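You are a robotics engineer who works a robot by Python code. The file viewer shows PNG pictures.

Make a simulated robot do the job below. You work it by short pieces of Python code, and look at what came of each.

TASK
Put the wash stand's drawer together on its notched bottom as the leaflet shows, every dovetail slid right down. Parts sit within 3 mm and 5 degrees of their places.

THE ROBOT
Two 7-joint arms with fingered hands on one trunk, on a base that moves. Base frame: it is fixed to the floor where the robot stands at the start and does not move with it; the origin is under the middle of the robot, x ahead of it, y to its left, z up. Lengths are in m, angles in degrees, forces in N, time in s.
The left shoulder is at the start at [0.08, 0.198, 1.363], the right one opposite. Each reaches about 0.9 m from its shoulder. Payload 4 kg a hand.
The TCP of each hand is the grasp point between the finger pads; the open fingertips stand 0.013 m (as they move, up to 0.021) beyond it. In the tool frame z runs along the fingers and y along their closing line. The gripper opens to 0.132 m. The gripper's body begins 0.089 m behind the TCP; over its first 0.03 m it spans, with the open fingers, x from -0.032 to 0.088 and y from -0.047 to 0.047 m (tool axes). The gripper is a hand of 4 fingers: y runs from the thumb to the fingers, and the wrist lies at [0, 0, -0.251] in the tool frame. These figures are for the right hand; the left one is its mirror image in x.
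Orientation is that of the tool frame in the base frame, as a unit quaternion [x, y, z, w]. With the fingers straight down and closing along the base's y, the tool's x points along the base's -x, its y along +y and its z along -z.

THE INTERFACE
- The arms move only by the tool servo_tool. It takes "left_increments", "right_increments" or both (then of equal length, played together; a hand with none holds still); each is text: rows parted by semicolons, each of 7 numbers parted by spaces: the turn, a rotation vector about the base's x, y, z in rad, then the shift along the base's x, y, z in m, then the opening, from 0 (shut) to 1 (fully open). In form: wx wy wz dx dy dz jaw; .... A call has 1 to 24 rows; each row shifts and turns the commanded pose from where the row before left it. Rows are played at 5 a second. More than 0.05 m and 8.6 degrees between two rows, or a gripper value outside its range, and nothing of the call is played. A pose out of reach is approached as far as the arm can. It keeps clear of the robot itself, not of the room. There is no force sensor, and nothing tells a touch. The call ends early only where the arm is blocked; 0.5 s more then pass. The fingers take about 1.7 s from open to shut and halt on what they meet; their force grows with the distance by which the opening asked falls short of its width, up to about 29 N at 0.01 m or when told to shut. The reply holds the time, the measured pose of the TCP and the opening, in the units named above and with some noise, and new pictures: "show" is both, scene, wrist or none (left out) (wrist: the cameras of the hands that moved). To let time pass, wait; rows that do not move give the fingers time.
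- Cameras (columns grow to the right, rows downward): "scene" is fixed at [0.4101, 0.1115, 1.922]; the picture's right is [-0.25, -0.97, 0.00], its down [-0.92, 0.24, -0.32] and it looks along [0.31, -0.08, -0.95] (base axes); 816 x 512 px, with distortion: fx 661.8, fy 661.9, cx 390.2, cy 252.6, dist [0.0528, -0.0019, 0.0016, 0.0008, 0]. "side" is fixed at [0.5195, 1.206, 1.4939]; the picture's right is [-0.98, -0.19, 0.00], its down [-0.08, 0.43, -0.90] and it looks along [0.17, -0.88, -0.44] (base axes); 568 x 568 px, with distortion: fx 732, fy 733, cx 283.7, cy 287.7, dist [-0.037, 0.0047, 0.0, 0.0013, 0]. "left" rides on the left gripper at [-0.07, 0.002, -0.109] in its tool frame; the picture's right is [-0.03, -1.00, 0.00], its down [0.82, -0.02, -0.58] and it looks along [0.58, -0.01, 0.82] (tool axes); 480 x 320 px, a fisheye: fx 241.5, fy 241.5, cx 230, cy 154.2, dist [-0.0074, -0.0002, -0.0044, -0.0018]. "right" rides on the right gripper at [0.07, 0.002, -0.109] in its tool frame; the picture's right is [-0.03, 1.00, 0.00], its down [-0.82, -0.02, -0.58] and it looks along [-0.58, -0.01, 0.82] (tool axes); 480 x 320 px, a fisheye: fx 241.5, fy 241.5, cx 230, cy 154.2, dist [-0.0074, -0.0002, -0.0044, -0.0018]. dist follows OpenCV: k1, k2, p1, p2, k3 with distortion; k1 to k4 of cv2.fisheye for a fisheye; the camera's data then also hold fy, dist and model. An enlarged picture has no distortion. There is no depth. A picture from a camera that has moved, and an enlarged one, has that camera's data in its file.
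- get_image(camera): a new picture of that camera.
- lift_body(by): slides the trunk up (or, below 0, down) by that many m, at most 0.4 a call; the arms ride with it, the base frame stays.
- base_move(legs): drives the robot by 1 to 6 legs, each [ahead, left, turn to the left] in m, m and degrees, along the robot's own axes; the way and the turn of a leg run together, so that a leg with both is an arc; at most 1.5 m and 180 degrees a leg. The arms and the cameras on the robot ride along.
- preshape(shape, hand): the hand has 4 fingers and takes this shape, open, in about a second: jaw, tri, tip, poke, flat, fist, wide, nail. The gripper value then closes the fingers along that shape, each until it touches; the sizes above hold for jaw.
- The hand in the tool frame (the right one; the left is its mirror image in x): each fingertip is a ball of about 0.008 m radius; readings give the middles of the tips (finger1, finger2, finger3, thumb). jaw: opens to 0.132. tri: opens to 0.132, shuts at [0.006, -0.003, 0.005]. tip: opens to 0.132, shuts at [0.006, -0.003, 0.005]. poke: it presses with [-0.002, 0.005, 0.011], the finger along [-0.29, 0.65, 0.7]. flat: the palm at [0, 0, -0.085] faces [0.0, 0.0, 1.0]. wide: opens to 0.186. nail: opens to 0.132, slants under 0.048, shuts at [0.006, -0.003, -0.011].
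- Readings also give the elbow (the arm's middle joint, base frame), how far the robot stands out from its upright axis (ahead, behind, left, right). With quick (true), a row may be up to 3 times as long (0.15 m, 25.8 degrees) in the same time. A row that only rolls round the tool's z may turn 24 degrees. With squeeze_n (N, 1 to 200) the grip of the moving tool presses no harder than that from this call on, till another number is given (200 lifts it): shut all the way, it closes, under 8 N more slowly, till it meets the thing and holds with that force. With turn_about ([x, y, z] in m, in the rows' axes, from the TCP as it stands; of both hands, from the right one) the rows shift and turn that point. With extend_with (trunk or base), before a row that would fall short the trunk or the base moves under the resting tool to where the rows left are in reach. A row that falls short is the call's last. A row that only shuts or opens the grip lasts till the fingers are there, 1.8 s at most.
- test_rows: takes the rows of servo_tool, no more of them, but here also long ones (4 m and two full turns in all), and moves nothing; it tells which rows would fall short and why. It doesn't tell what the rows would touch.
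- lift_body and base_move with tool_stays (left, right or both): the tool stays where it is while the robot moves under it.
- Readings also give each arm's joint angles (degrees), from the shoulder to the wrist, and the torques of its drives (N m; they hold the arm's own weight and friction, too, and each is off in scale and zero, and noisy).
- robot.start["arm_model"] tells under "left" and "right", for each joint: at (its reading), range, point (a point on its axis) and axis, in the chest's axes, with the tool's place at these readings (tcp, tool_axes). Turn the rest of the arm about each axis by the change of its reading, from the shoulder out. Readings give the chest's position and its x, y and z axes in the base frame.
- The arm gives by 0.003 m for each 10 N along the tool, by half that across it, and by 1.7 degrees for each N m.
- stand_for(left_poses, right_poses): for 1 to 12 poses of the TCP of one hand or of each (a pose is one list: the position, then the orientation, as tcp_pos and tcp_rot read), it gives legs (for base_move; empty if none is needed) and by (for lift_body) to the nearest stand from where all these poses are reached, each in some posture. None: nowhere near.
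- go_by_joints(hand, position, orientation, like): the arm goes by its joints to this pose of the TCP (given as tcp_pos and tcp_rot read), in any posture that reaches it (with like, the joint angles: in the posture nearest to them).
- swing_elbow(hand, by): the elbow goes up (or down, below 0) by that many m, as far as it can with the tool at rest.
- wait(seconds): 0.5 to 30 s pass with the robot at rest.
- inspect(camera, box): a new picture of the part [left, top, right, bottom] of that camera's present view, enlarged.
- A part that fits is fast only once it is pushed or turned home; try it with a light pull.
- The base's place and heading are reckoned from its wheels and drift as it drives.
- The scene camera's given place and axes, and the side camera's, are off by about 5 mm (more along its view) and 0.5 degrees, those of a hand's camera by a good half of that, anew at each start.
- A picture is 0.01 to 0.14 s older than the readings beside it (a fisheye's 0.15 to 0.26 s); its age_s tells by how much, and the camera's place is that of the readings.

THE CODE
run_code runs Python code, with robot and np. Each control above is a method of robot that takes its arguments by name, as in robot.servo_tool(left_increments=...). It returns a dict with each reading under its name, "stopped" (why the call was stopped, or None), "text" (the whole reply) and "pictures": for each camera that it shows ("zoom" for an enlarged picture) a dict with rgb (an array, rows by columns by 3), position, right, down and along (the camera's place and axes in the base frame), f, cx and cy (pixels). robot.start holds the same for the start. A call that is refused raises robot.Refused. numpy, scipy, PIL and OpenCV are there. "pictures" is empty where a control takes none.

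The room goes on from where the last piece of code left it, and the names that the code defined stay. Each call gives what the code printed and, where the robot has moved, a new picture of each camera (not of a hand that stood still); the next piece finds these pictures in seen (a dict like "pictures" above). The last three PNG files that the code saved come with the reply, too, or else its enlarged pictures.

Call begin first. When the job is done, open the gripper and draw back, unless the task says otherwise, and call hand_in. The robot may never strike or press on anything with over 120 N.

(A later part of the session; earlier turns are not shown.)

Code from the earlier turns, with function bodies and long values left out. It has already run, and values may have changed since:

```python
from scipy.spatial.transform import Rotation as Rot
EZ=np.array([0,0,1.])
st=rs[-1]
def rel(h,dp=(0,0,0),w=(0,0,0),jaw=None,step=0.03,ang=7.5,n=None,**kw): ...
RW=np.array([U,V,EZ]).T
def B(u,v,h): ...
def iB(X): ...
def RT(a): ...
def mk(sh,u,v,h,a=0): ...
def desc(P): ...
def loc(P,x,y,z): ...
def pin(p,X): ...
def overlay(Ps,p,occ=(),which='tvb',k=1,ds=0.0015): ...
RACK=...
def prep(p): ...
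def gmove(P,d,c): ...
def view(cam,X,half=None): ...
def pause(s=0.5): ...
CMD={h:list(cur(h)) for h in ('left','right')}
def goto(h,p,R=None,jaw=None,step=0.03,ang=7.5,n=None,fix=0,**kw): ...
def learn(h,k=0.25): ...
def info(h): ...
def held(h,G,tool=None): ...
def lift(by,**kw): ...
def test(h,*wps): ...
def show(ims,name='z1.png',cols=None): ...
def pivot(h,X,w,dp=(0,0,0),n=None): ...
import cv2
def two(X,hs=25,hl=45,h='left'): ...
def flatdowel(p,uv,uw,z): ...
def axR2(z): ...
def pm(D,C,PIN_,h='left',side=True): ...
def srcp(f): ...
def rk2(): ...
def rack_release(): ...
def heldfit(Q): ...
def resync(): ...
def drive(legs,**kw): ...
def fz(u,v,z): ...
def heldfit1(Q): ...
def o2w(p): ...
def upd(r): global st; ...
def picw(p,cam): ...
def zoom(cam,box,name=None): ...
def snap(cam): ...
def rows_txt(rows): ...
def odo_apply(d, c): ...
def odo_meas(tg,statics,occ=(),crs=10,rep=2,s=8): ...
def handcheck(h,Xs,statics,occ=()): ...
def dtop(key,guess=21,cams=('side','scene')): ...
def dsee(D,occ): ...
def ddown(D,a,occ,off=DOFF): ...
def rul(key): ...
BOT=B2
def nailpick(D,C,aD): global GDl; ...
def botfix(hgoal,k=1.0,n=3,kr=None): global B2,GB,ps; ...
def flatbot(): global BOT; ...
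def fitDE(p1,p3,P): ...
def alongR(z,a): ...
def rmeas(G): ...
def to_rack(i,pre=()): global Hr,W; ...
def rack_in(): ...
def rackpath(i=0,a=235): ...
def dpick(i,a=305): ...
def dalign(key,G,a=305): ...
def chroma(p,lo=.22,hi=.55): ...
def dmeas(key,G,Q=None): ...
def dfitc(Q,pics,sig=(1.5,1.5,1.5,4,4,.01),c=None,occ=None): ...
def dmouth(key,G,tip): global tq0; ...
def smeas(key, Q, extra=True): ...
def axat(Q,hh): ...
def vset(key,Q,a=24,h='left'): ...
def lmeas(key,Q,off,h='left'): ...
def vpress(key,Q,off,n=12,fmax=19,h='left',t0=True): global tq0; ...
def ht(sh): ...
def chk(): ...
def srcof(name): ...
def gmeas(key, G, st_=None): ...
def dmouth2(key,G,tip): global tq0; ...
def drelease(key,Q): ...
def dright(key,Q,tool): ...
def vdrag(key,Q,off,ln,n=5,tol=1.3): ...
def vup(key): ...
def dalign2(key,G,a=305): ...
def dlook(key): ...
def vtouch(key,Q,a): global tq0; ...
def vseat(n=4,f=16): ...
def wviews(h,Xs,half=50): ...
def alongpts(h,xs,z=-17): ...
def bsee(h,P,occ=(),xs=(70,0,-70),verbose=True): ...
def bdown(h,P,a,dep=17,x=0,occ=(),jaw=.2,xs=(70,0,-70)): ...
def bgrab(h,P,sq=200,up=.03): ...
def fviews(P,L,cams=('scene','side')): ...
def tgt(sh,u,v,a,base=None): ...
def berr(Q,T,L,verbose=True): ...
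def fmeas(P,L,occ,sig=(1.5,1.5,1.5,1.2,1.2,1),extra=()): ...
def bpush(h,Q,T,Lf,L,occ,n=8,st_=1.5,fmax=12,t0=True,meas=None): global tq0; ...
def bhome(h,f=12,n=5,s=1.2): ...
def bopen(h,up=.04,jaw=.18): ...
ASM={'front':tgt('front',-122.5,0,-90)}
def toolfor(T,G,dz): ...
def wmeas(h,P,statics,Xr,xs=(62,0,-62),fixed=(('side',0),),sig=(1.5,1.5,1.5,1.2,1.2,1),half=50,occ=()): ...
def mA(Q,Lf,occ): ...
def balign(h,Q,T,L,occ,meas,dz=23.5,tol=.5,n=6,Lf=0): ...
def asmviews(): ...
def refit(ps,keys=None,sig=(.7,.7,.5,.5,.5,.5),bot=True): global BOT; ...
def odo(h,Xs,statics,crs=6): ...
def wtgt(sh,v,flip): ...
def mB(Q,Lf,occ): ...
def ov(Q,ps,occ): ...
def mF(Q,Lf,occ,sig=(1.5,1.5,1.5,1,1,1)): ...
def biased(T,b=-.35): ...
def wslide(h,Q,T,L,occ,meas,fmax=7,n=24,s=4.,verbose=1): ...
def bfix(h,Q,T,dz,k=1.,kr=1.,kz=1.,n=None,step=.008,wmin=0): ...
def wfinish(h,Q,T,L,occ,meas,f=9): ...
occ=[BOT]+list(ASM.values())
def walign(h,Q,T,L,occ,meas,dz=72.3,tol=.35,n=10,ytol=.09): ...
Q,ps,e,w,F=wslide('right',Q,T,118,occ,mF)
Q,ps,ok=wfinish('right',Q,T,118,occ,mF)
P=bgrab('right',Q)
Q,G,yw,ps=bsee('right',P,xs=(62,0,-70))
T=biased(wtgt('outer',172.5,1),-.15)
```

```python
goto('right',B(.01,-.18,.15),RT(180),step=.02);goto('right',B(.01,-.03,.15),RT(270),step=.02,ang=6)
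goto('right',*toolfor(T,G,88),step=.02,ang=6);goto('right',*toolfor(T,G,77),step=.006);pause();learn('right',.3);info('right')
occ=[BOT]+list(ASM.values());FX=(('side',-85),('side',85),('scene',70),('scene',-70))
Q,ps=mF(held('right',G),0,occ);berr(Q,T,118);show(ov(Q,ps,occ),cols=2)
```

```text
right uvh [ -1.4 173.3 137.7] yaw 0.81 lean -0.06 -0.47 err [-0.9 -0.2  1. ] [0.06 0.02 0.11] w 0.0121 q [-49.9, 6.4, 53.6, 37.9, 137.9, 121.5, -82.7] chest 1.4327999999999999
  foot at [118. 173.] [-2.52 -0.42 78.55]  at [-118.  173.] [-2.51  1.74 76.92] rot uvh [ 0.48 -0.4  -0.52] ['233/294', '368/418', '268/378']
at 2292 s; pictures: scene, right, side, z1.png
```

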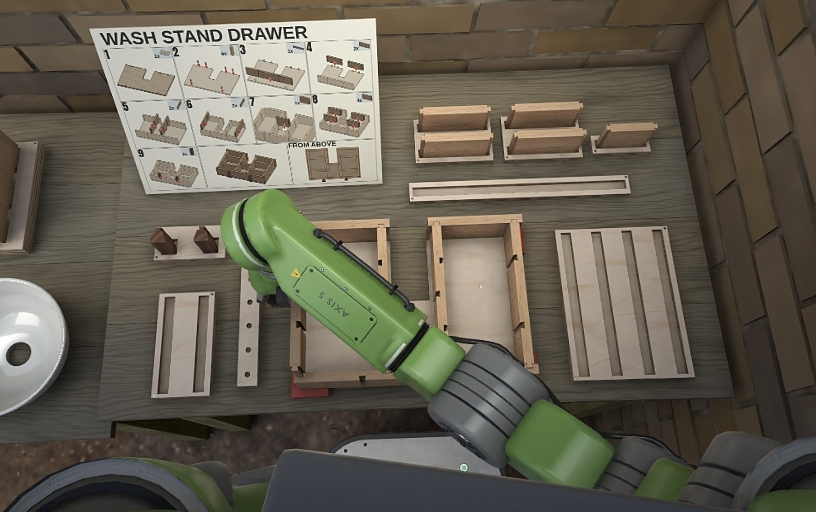

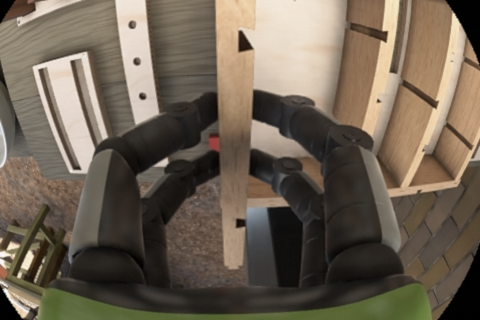

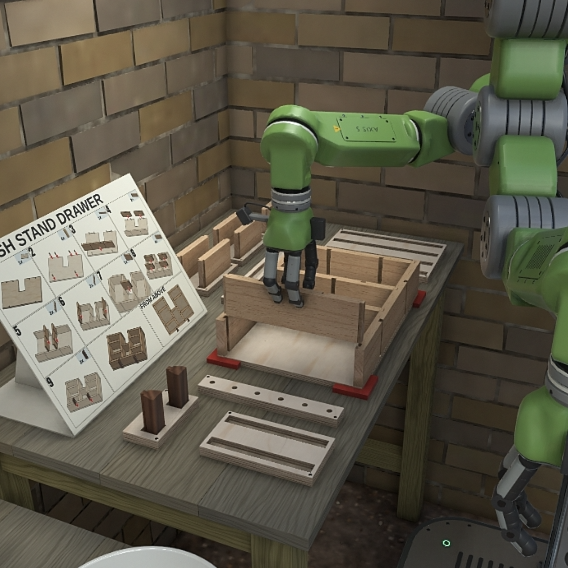

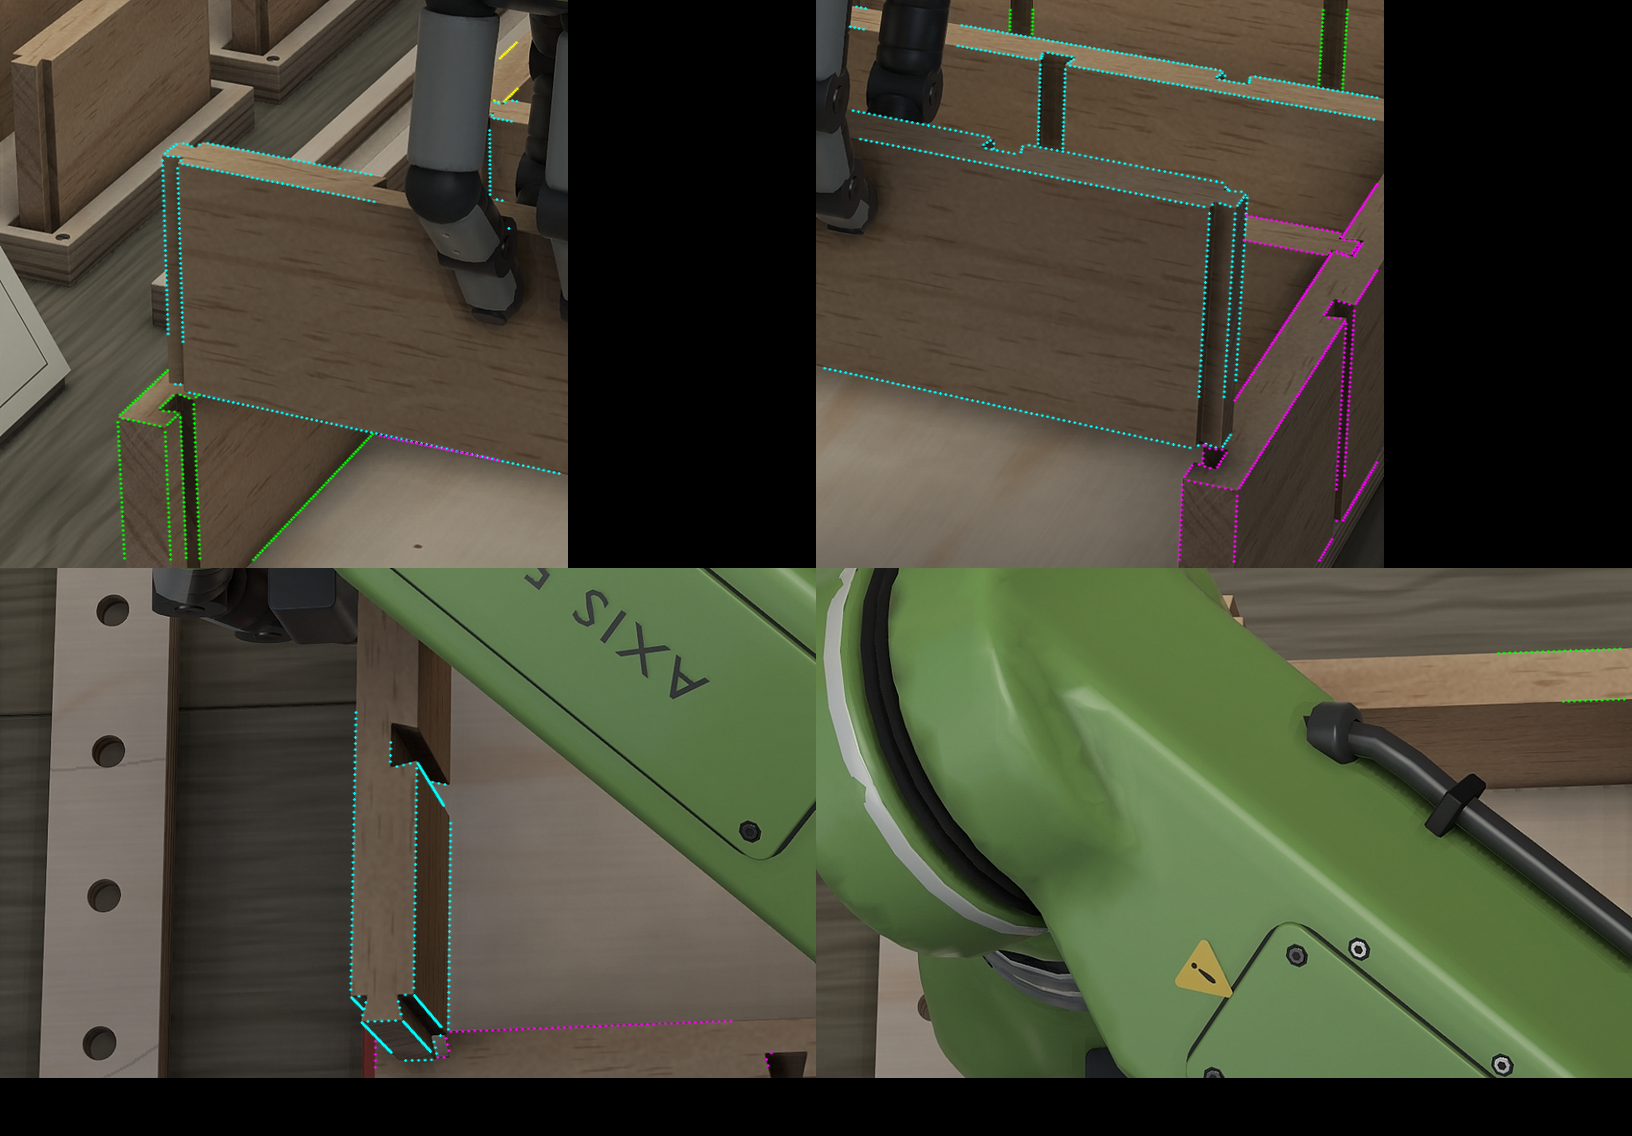

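```python
FX=(('side',-85),('side',85),('scene',70))
Q,ps,e,w=walign('right',Q,T,118,occ,mF)
if abs(e[:,:2]).max()<.5:
    Q,ps,e,w,F=bpush('right',Q,T,0,118,occ,n=5,st_=1.3,fmax=3,meas=mF)
show(ov(Q,ps,occ))
```

```text
foot at [118. 173.] [-0.4  -0.07 74.5 ]  at [-118.  173.] [-0.39 -0.2  72.93] rot uvh [-0.23 -0.38  0.03] ['264/297', '397/418', '203/323']
  foot at [118. 173.] [ 0.02 -0.32 71.72]  at [-118.  173.] [ 0.02 -0.01 73.03] rot uvh [-0.41  0.32 -0.07] ['261/296', '403/419', '244/365']
F [ 0.3  0.5 -0.6]  foot at [118. 173.] [-0.02 -0.17 70.46]  at [-118.  173.] [-0.02  0.08 71.73] rot uvh [-0.45  0.31 -0.06] ['262/293', '401/420', '246/377']
F [ 0.1  0.1 -0.2]  foot at [118. 173.] [-0.2  -0.12 69.22]  at [-118.  173.] [-0.19  0.12 70.5 ] rot uvh [-0.47  0.31 -0.06] ['262/292', '407/423', '228/361']
F [-0.2 -0.2 -0.1]  foot at [118. 173.] [-0.42 -0.1  67.82]  at [-118.  173.] [-0.41  0.04 69.32] rot uvh [-0.55  0.36 -0.03] ['254/292', '398/418', '243/373']
F [-0.1 -0.5  0.1]  foot at [118. 173.] [-0.05 -0.   66.22]  at [-118.  173.] [-0.04 -0.35 68.08] rot uvh [-0.72  0.45  0.09] ['270/293', '400/413', '241/362']
F [-0.3 -0.3 -0.3]  foot at [118. 173.] [-0.27 -0.07 65.08]  at [-118.  173.] [-0.26 -0.33 66.73] rot uvh [-0.74  0.4   0.06] ['269/294', '399/410', '231/362']
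at 2300 s; pictures: scene, right, side, z1.png
```

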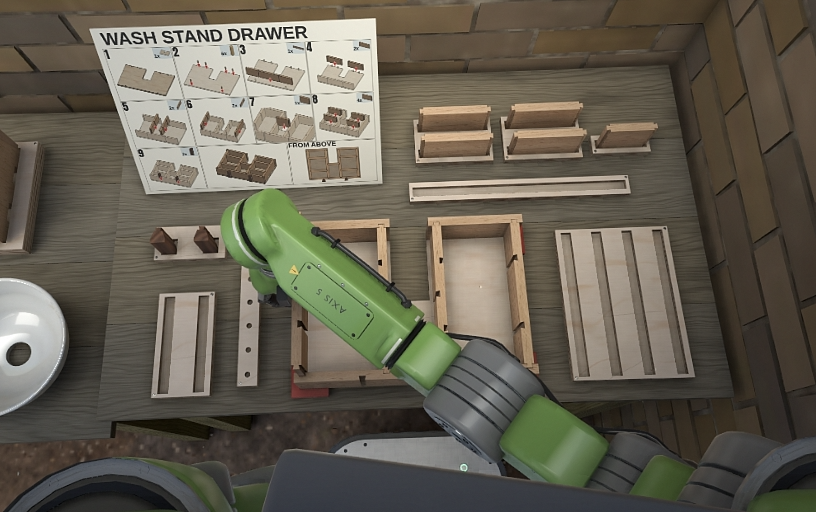

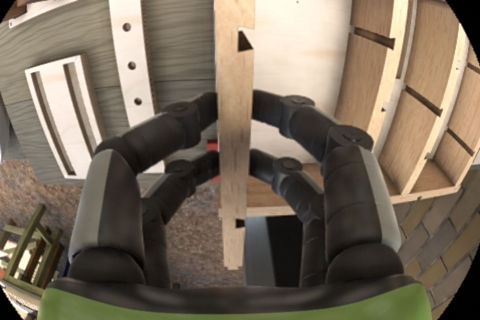

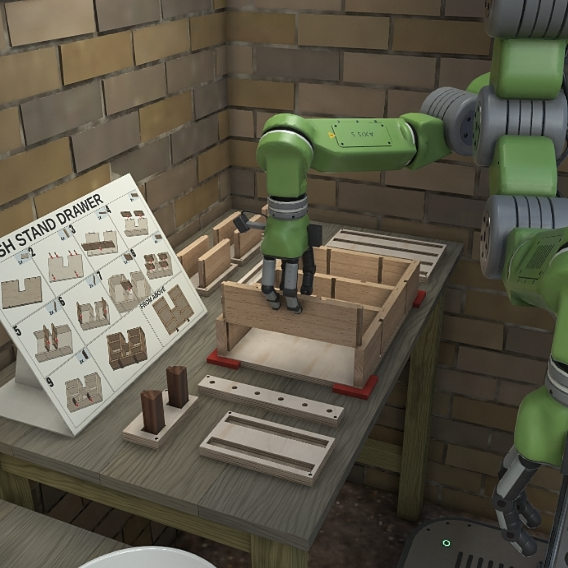

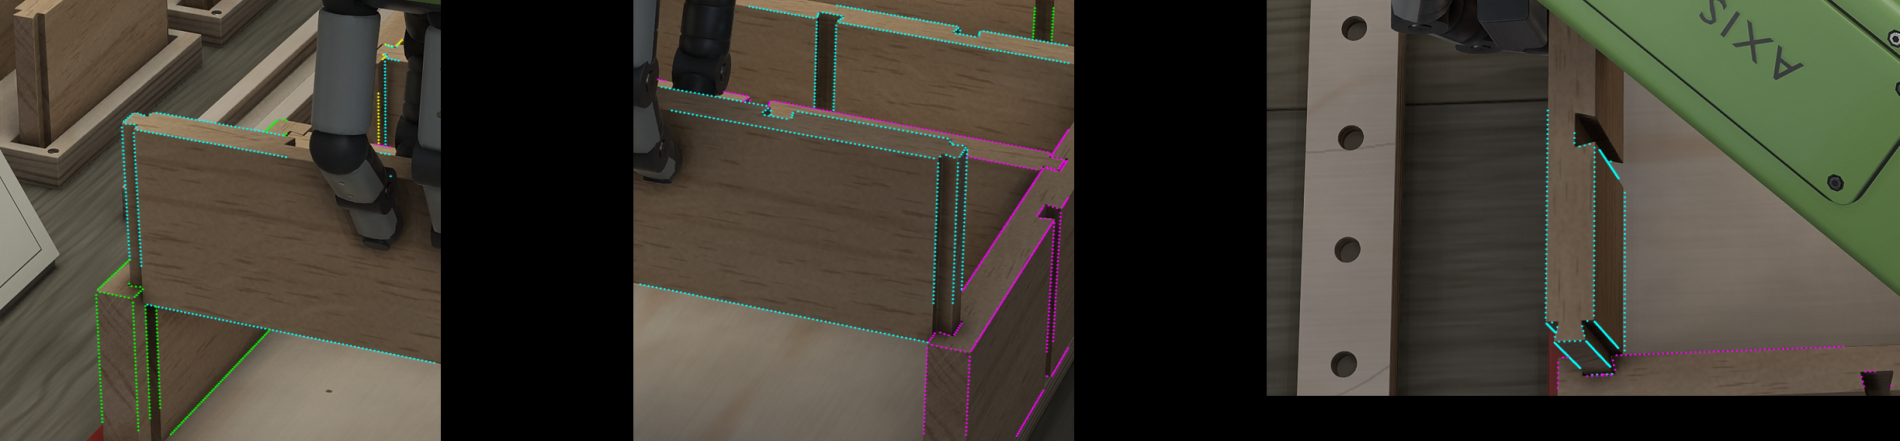

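```python
pivot('right',loc(Q,0,0,-70),RW@np.radians([.4,-.2,0]),n=2);pause();Q,ps=mF(Q,0,occ);berr(Q,T,118)
Q,ps,e,w,F=wslide('right',Q,T,118,occ,mF)
assert e[:,2].mean()<.8
Q,ps,ok=wfinish('right',Q,T,118,occ,mF);ASM['oL']=Q;assert ok
goto('right',B(.02,.0,.135),RT(300));goto('right',B(.05,-.30,.13),RT(270));pause()
ps=asmviews();refit(ps);info('right')
```

```text
foot at [118. 173.] [ 0.03 -0.21 65.94]  at [-118.  173.] [ 0.03 -0.37 65.57] rot uvh [ 0.1  -0.09  0.04] ['258/292', '398/411', '231/376']
F [0.4 2.4 0.3] [-0.04 -0.33 62.88] [-0.04 -0.37 62.56] rot [ 0.53 -0.08  0.01]
F [-0.2 -0.1  0.9] [-0.06 -0.35 57.58] [-0.06 -0.36 58.32] rot [-0.06  0.18  0.  ]
F [-0.7  0.   0. ] [ 0.22 -0.34 52.72] [ 0.22 -0.37 53.56] rot [-0.32  0.2   0.01]
F [-0.2 -0.4  0.2] [ 0.01 -0.35 50.44] [ 0.01 -0.43 51.  ] rot [-0.39  0.13  0.02]
F [-0.3  0.1  0.1] [ 0.01 -0.43 46.56] [ 0.01 -0.43 47.51] rot [-0.36  0.23  0.  ]
F [-0.3 -0.3  0.6] [-0.12 -0.39 41.43] [-0.11 -0.42 43.16] rot [-0.38  0.42  0.01]
F [ 0.  -0.2  0.1] [-0.17 -0.53 38.64] [-0.17 -0.4  38.96] rot [-0.44  0.08 -0.03]
F [-0.2 -0.2  0.4] [-0.19 -0.49 34.25] [-0.19 -0.32 34.56] rot [-0.35  0.08 -0.04]
F [-0.1 -0.4  0.8] [-0.36 -0.46 31.52] [-0.35 -0.26 30.71] rot [-0.4  -0.2  -0.05]
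F [ 0.4 -0.4  0.9] [-0.5  -0.43 27.5 ] [-0.5  -0.21 26.7 ] rot [-0.38 -0.19 -0.05]
F [-0.2 -0.3  0.6] [-0.49 -0.4  22.73] [-0.49 -0.19 22.88] rot [-0.33  0.04 -0.05]
F [-0.4 -0.2  0.3] [-0.02 -0.35 18.06] [-0.02 -0.27 18.18] rot [-0.32  0.03 -0.02]
F [-1.3 -0.7  0.6] [ 0.17 -0.55 14.31] [ 0.17 -0.18 14.75] rot [-0.27  0.11 -0.09]
F [-0.2  2.3  1.1] [ 0.05 -0.73 12.43] [ 0.05 -0.33 11.88] rot [-0.34 -0.13 -0.1 ]
F [-0.2  0.1  0.8] [-0.25 -0.77  7.77] [-0.25 -0.39  6.89] rot [-0.5  -0.21 -0.09]
F [-0.1 -0.2  1. ] [-0.58 -0.68  3.63] [-0.58 -0.44  2.93] rot [-0.59 -0.17 -0.06]
F [-0.3 -0.8  1.1] [-0.23 -0.92  0.95] [-0.23 -0.64  0.67] rot [-0.69 -0.07 -0.07]
F [-1.2 -0.8  0.8] [ 0.18 -1.13  0.47] [ 0.18 -0.69  0.56] rot [-0.73  0.02 -0.1 ]
F [-0.2 -1.1  3.7] [ 0.14 -0.7  -0.18] [0.14 0.2  0.09] rot [-0.06  0.07 -0.22]
F [-0.1 -1.9  6. ]
F [-0.7 -3.1  8.5]
F [-1.2 -3.9 10.6]
  foot at [118. 173.] [ 0.14 -0.64 -0.18]  at [-118.  173.] [0.14 0.22 0.1 ] rot uvh [-0.12  0.07 -0.21] ['247/251', '264/281', '194/215']
[-0.0763 -1.8003  5.7998]
BOT top uvh [-0.22  0.59  0.  ] yaw -0.03 zlean(u,v) 0.00 0.00
front top uvh [-122.28    0.71   69.72] yaw -89.98 zlean(u,v) 0.34 -0.06 [2018 2395]
bL top uvh [122.64 108.97  70.09] yaw -90.04 zlean(u,v) -0.06 0.07 [663 694]
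bR top uvh [ 122.6  -108.21   70.12] yaw -89.81 zlean(u,v) -0.07 0.01 [686 750]
iR top uvh [ -0.04 -44.29  70.11] yaw -0.04 zlean(u,v) 0.01 0.01 [1578 1628]
iL top uvh [-0.07 45.53 70.09] yaw 179.90 zlean(u,v) -0.00 0.39 [2037 2097]
oR top uvh [   0.43 -171.85   70.08] yaw -0.06 zlean(u,v) 0.01 0.07 [1462 1514]
oL top uvh [  0.27 172.97  70.1 ] yaw 179.88 zlean(u,v) 0.01 0.15 [1571 1622]
right uvh [  49.6 -299.2  131.1] yaw 270.04 lean -0.36 -0.45 err [-0.4  0.8  1.1] [-0.45  0.36  0.04] w 0.0225 q [14.9, -23.6, 67.8, 58.1, 133.5, 128.5, -61.1] chest 1.4337999999999997
at 2342 s; pictures: scene, right, side, 5426_zoom.png, 5427_zoom.png, 5428_zoom.png
```

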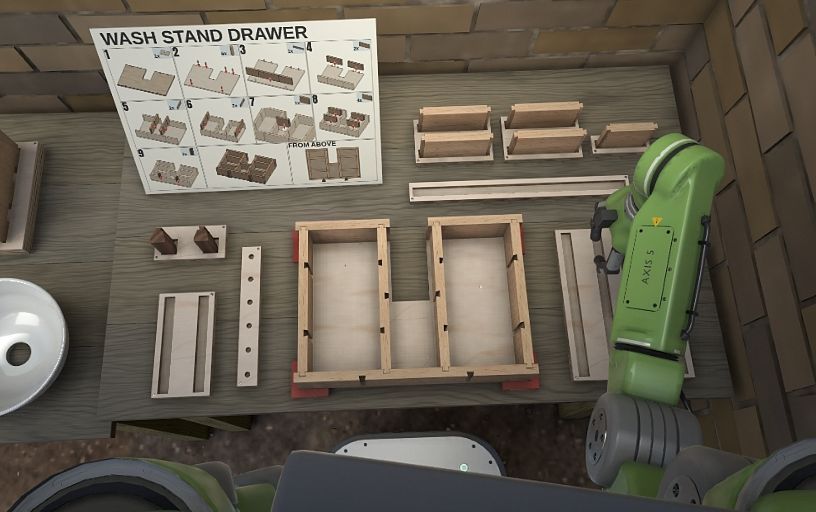

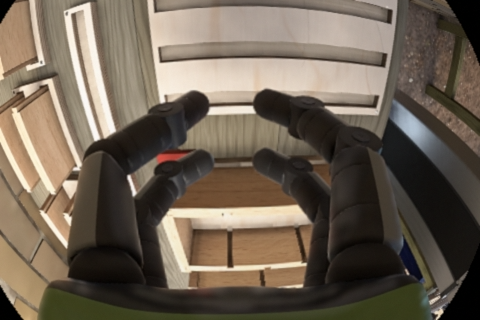

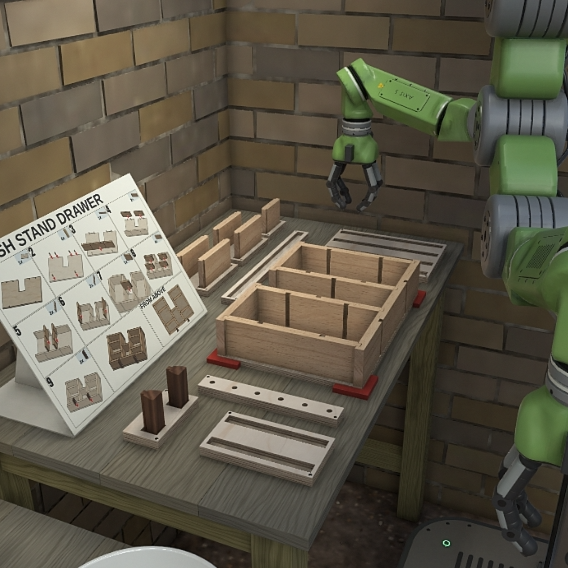

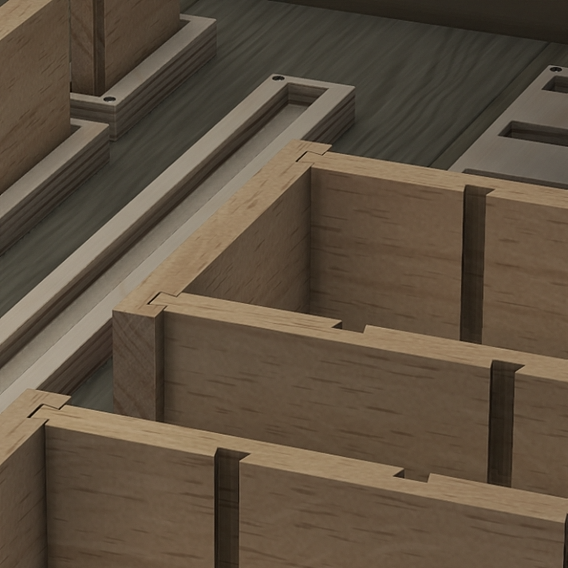

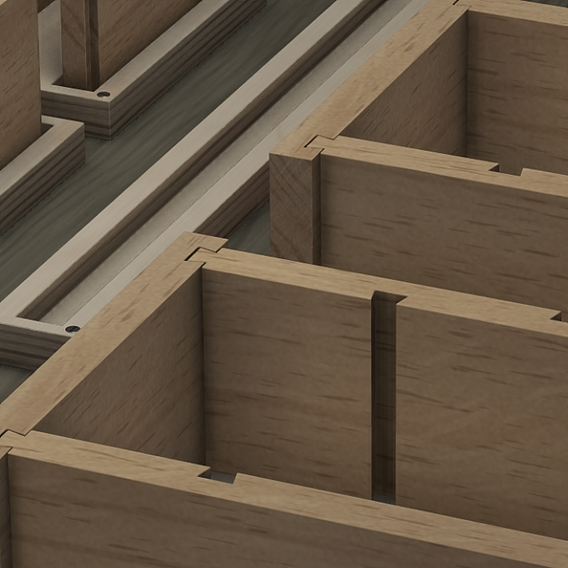

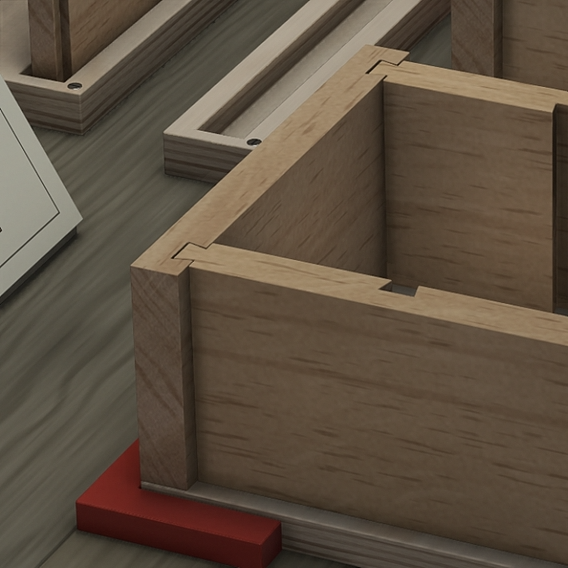

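```python
print(srcof('onz'));print(srcof('tri'))
a=view('scene',B(.39,-.25,0),80);b=view('side',B(.40,-.25,.03),70)
def mark(p,pts):
    im=p['rgb'].copy();prep(p)
    for X,c in pts:
        for u,v in pin(p,np.array(X))[0]: cv2.circle(im,(int(u),int(v)),2,c,-1)
    return im
pts=[([B(u,v,-.0117) for v in np.arange(-.5,0,.02)],c) for u,c in ((.38,(255,0,0)),(.42,(0,255,0)),(.46,(0,255,255)),(.5,(255,255,0)))]
show([mark(a,pts),mark(b,pts)])
```

```text
code6: def onz(p,uv,z):
    o,d=ray(p,uv); return o+d*(z-o[2])/d[2]
code6: def tri(obs):
    A=np.zeros((3,3));b=np.zeros(3);rs=[ray(p,uv) for p,uv in obs]
    for o,d in rs:
        M=np.eye(3)-np.outer(d,d);A+=M;b+=M@o
    X=np.linalg.solve(A,b)
    return X,np.array([np.linalg.norm(np.cross(X-o,d)) for o,d in rs])
at 2342 s; pictures: z1.png
```

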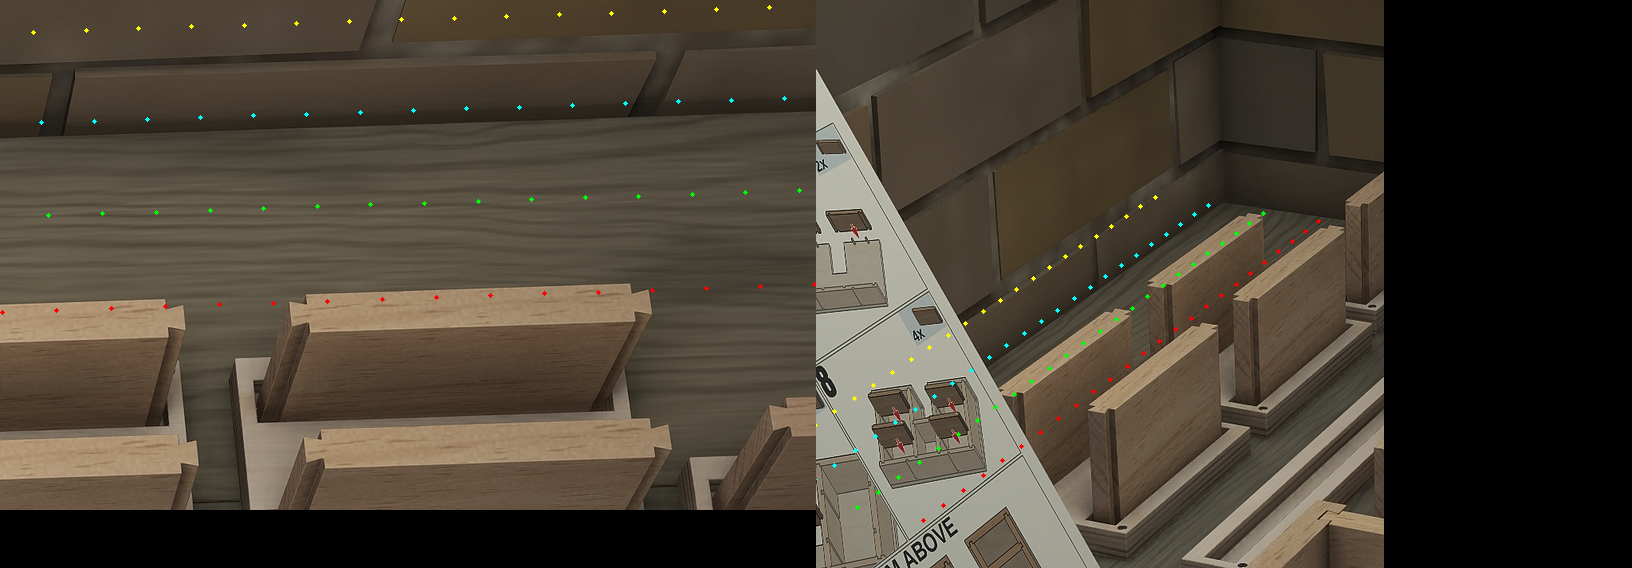

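```python
rel('right',EZ*.02,n=2)
drive([[.085,0,0]]);lift(-.045)
goto('right',B(.24,-.30,.125),RT(270));pause();info('right')
DS=[RACK[k] for k in ('d1','d2','d3','d4','sd')]
odo('right',[B(.285,-.39,.064),B(.30,-.27,.064),B(.28,-.1,.064),B(.12,-.17,.07)],DS+list(ASM.values()))
print(test('right',(B(.285,-.39,.115),RT(270)),(B(.285,-.39,.054),RT(270)),(B(.285,-.39,.15),RT(270))))
Q,G,ps=bdown('right',RACK['sd'],270,dep=10,jaw=.17,xs=(40,-30));print(st['stands out'])
show([overlay([Q],p,which='t') for p in ps])
```

```text
base [0.3537, 0.0752, -12.1] [-0.3116 -0.002   0.6029] out [0.51, 0.275, 0.656, 0.39]
trunk 1.3902
right uvh [ 240.2 -297.8  123.4] yaw 270.04 lean -0.18 0.14 err [ 0.2  2.2 -1.6] [0.14 0.18 0.04] w 0.0225 q [11.9, 4.1, 57.7, 40.9, 133.7, 129.1, -58.4] chest 1.3897999999999997
seems moved [ 1.36  1.12 -0.07] [0.048 0.019 0.021] ['11/14', '17/17', '40/49', '35/38', '34/34', '161/172', '115/152', '4/11', '3/48']
test right [ 285. -390.  150.] every row is in reach
True
  top in tool [-2.14  1.57 21.3 ] yaw 0.03 ['48/48', '82/92']
  top in tool [ 0.02 -0.68 -9.75] yaw -0.06 ['42/42', '82/82']
  top in tool [  0.31  -0.67 -10.43] yaw -0.03 ['41/43', '80/80']
  top in tool [  0.76   0.37 -10.2 ] yaw -0.06 ['41/44', '81/81']
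right uvh [ 286.  -390.5   54.7] yaw 270.02 lean 0.09 -0.07 err [ 1.1 -1.6 -0.4] [-0.05 -0.06 -0.03] w 0.0225 q [20.1, 30.6, 27.9, 28.7, 147.0, 105.3, -53.5] chest 1.3893
[0.66, 0.275, 0.656, 0.481]
at 2361 s; pictures: scene, right, left, side, z1.png
```

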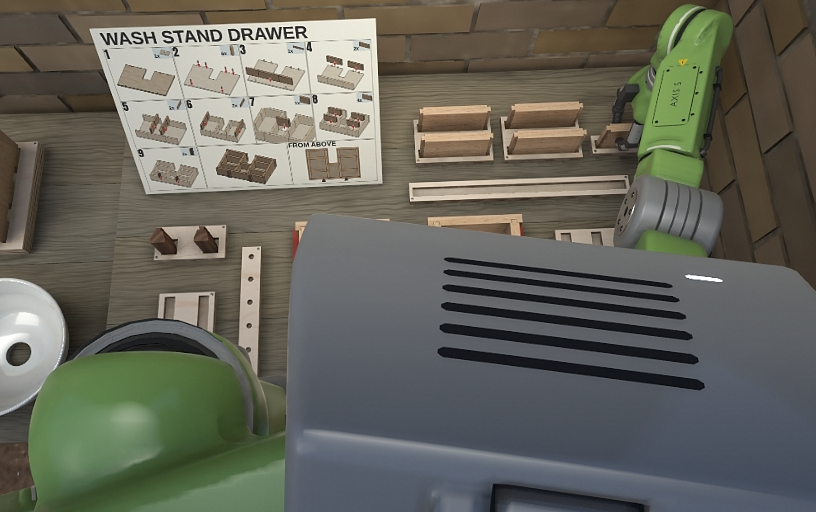

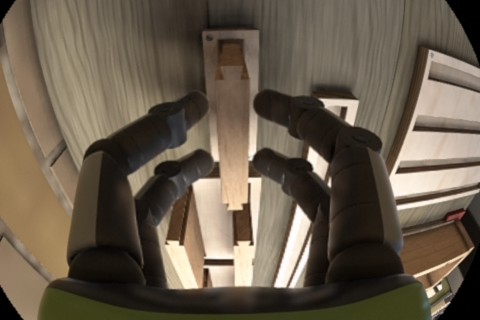

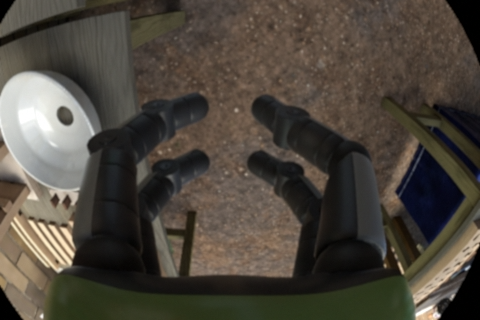

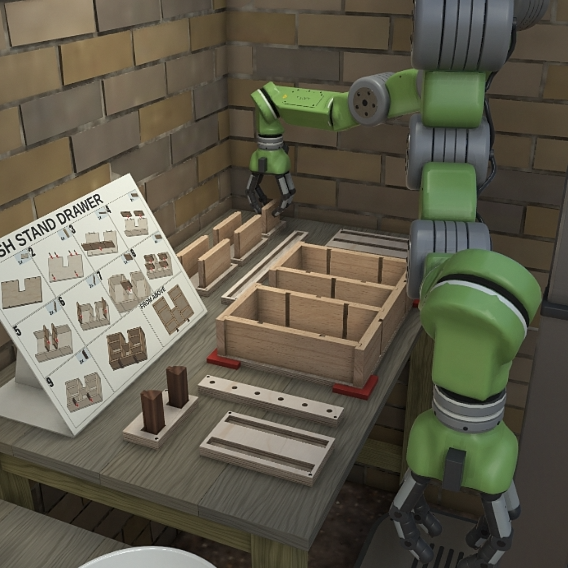

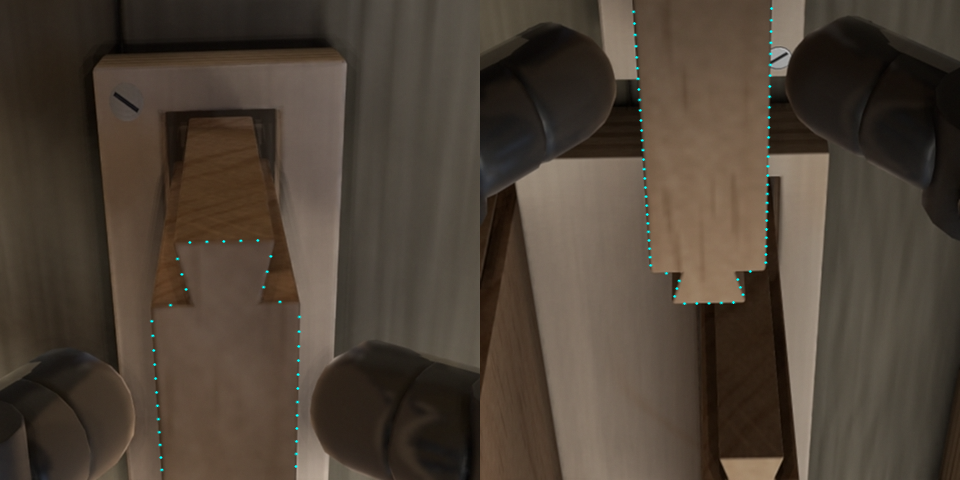

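```python
def dtgt(sh,A,ga,Bq,gb):
    # A: left wall, Bq: right wall; ga, gb: groove mouths in their own axes
    f=loc(A,*ga,0);g=loc(Bq,*gb,0);c=iB((f+g)/2)*1000;dd=(g-f)@RW;print('gap %.2f'%(np.hypot(*dd[:2])*1000),np.round(iB(f)*1000,2),np.round(iB(g)*1000,2))
    return mk(sh,c[0],c[1],70,np.degrees(np.arctan2(dd[1],dd[0])))
P=bgrab('right',Q);Q,G,yw,ps=bsee('right',P,xs=(40,-30));print(np.round(np.array(st['right_fingertips'])*1000,1).tolist())
rel('right',EZ*.064,step=.015);goto('right',B(.16,-.25,.148),RT(270),step=.025);pause()
drive([[-.10,0,0]]);lift(.035)
T=dtgt('sdiv',ASM['iL'],(0,7.38),ASM['iR'],(0,7.38));print(desc(T))
goto('right',*toolfor(T,G,90),step=.02);goto('right',*toolfor(T,G,78),step=.006);pause();learn('right',.3);info('right')
occ=[BOT]+list(ASM.values());FX=(('side',0),('scene',0));XS=(45,-35);Xr=[B(0,-.10,.07),B(.06,-.045,.07),B(-.06,-.045,.07)]
Q,ps=mB(held('right',G),0,occ);berr(Q,T,40);print(Q['reg'])
ims=[overlay([Q]+occ[1:],p,occ=occ[:1],which='tvb' if p['cam'] in('side','scene') or i>2 else 't') for i,p in enumerate(ps)];show(ims[:5],cols=3);show(ims[5:],'z2.png')
```

```text
w 0.011 [[17.7, 12.5, 5.5], [-18.4, 13.8, 4.1], [-18.0, -11.8, 4.1], [18.8, -10.7, 3.7]]
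F [ 0.1 -0.1 -0.1]
  top in tool [  0.94   0.79 -11.61] yaw 0.08 ['43/44', '78/79']
[[17.7, 12.5, 5.5], [-18.4, 13.8, 4.1], [-18.0, -11.8, 4.1], [18.8, -10.7, 3.7]]
base [0.263, 0.0982, -12.1] [-0.4141 -0.0008  0.559 ] out [0.535, 0.275, 0.656, 0.341]
trunk 1.4226999999999999
gap 75.06 [-0.08 38.15 70.15] [ -0.04 -36.91  70.11]
top uvh [-0.06  0.62 70.  ] yaw -89.97 zlean(u,v) 0.00 0.00
right uvh [  0.6   1.5 137.8] yaw 270.02 lean 0.04 0.41 err [-0.1 -0.1  1. ] [ 0.05 -0.1  -0.07] w 0.011 q [-30.7, -17.3, 58.3, 67.2, 127.9, 138.0, -21.7] chest 1.4238
  foot at [-0. 41.] [ 0.85  0.97 79.38]  at [ -0. -39.] [ 0.26  0.97 78.78] rot uvh [ 0.43 -0.44 -0.42] ['161/178', '67/67', '239/336', '72/131']
['104/105', '10/10', '130/130', '46/47', '122/130', '101/102', '153/172']
at 2382 s; pictures: scene, right, left, side, z1.png, z2.png
```

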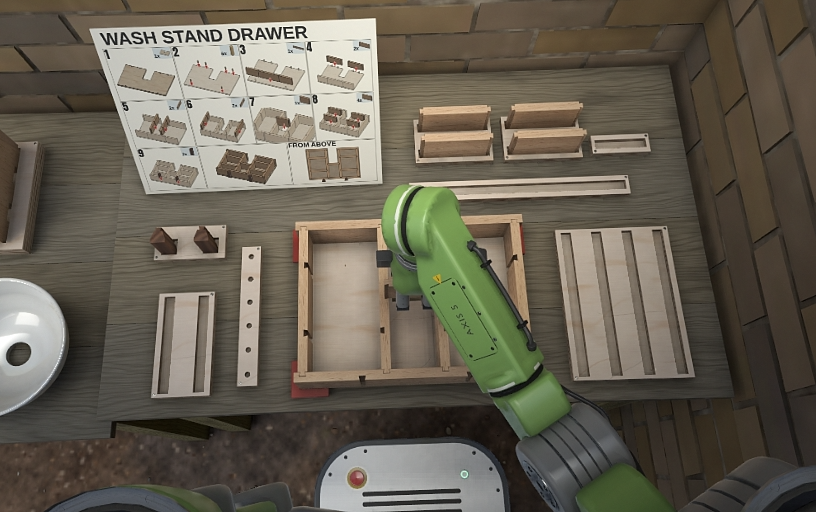

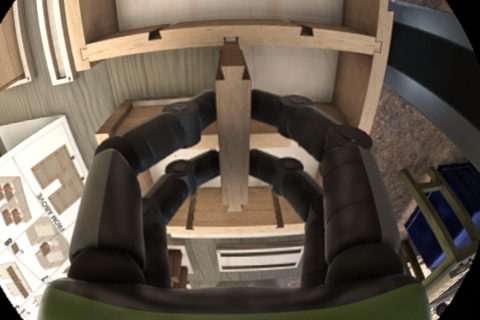

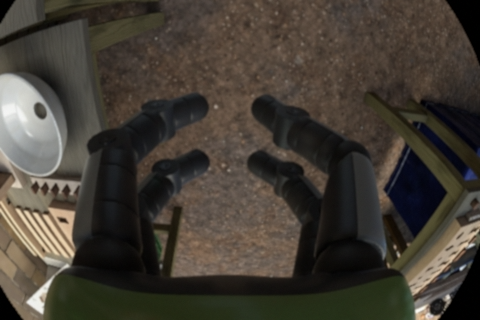

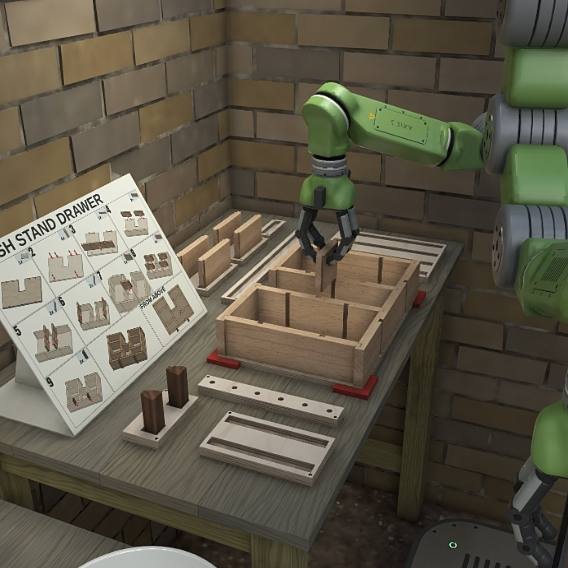

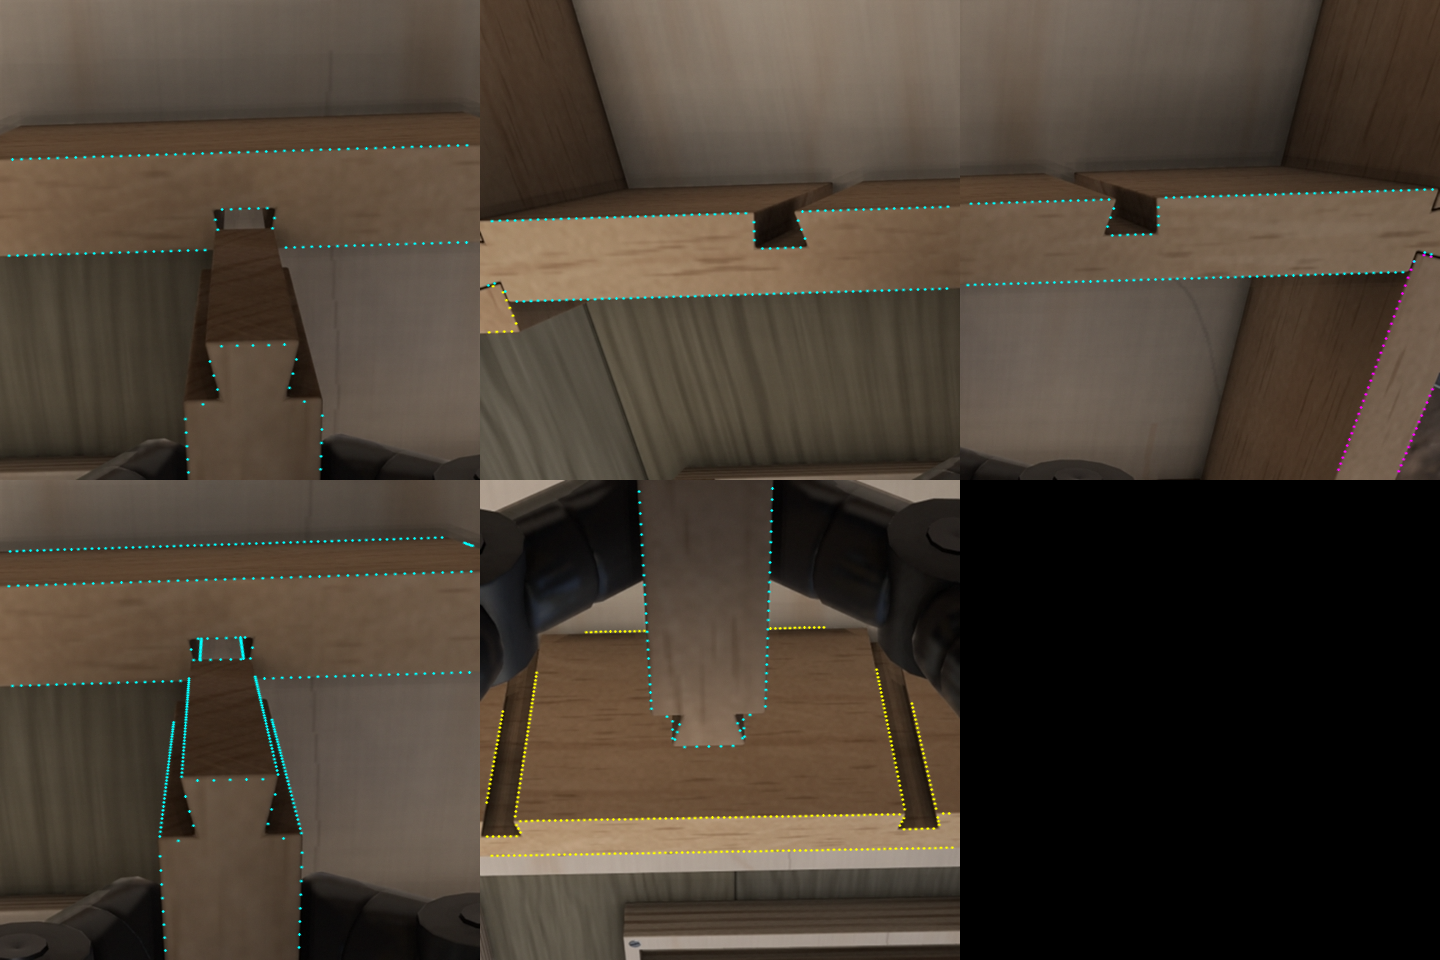

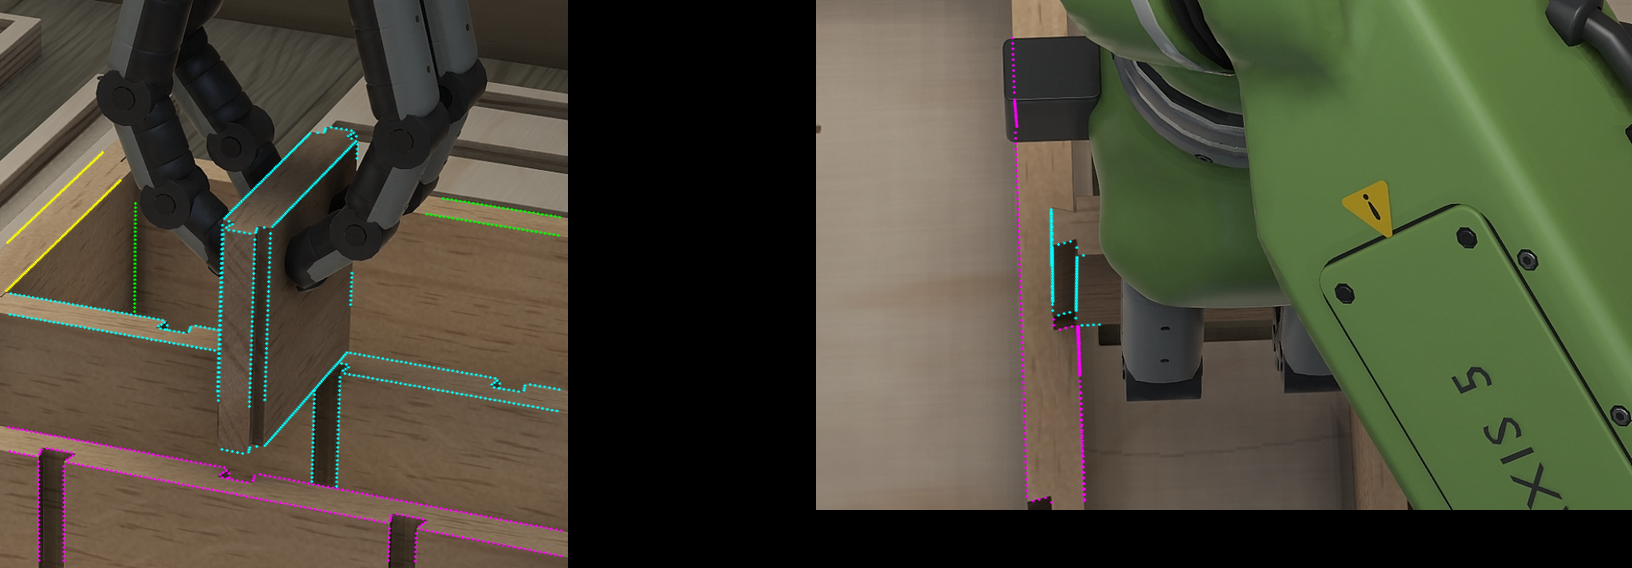

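```python
def ov2(Q,ps,occ,nr):
    return [overlay([Q]+occ[1:],p,occ=occ[:1],which='tvb') for p in ps[nr:]]
Q,ps,e,w=walign('right',Q,T,40,occ,mB,tol=.33,ytol=.3)
if abs(e[:,:2]).max()<.45:
    Q,ps,e,w,F=bpush('right',Q,T,0,40,occ,n=5,st_=1.3,fmax=3,meas=mB)
show(ov2(Q,ps,occ,3))
```

```text
foot at [-0. 41.] [-1.25  1.13 73.77]  at [ -0. -39.] [-1.1   1.13 73.41] rot uvh [0.25 0.14 0.11] ['165/178', '65/68', '247/338', '91/133']
  foot at [-0. 41.] [-0.1   0.03 72.63]  at [ -0. -39.] [ 0.23  0.04 71.82] rot uvh [0.58 0.16 0.23] ['161/178', '61/65', '248/337', '60/133']
  foot at [-0. 41.] [-0.58 -0.59 71.67]  at [ -0. -39.] [-0.24 -0.59 71.72] rot uvh [-0.04  0.22  0.25] ['169/178', '60/65', '246/337', '79/132']
  foot at [-0. 41.] [-0.    0.31 72.09]  at [ -0. -39.] [ 0.31  0.31 72.21] rot uvh [-0.09  0.22  0.22] ['155/178', '64/65', '251/337', '42/90']
F [ 0.4  0.1 -0.3]  foot at [-0. 41.] [-0.54 -0.03 71.25]  at [ -0. -39.] [-0.29 -0.03 71.35] rot uvh [-0.07  0.24  0.18] ['162/178', '65/67', '256/338', '67/131']
F [ 0.  -0.1  0. ]  foot at [-0. 41.] [-0.35 -0.07 70.06]  at [ -0. -39.] [-0.13 -0.07 70.26] rot uvh [-0.14  0.23  0.16] ['164/178', '67/67', '256/337', '40/87']
F [ 0.6  0.  -0.3]  foot at [-0. 41.] [-0.03  0.01 68.8 ]  at [ -0. -39.] [ 0.23  0.01 68.86] rot uvh [-0.04  0.18  0.18] ['164/178', '67/67', '241/329', '70/131']
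F [ 0.5 -0.1 -0.1]  foot at [-0. 41.] [ 0.05 -0.02 65.94]  at [ -0. -39.] [ 0.28 -0.02 66.02] rot uvh [-0.06  0.19  0.16] ['157/178', '65/66', '235/324', '70/129']
F [ 0.5 -0.1  0.3]  foot at [-0. 41.] [ 0.04  0.05 65.44]  at [ -0. -39.] [ 0.14  0.05 65.46] rot uvh [-0.02  0.02  0.07] ['163/178', '66/67', '225/324', '77/130']
at 2392 s; pictures: scene, right, side, z1.png
```

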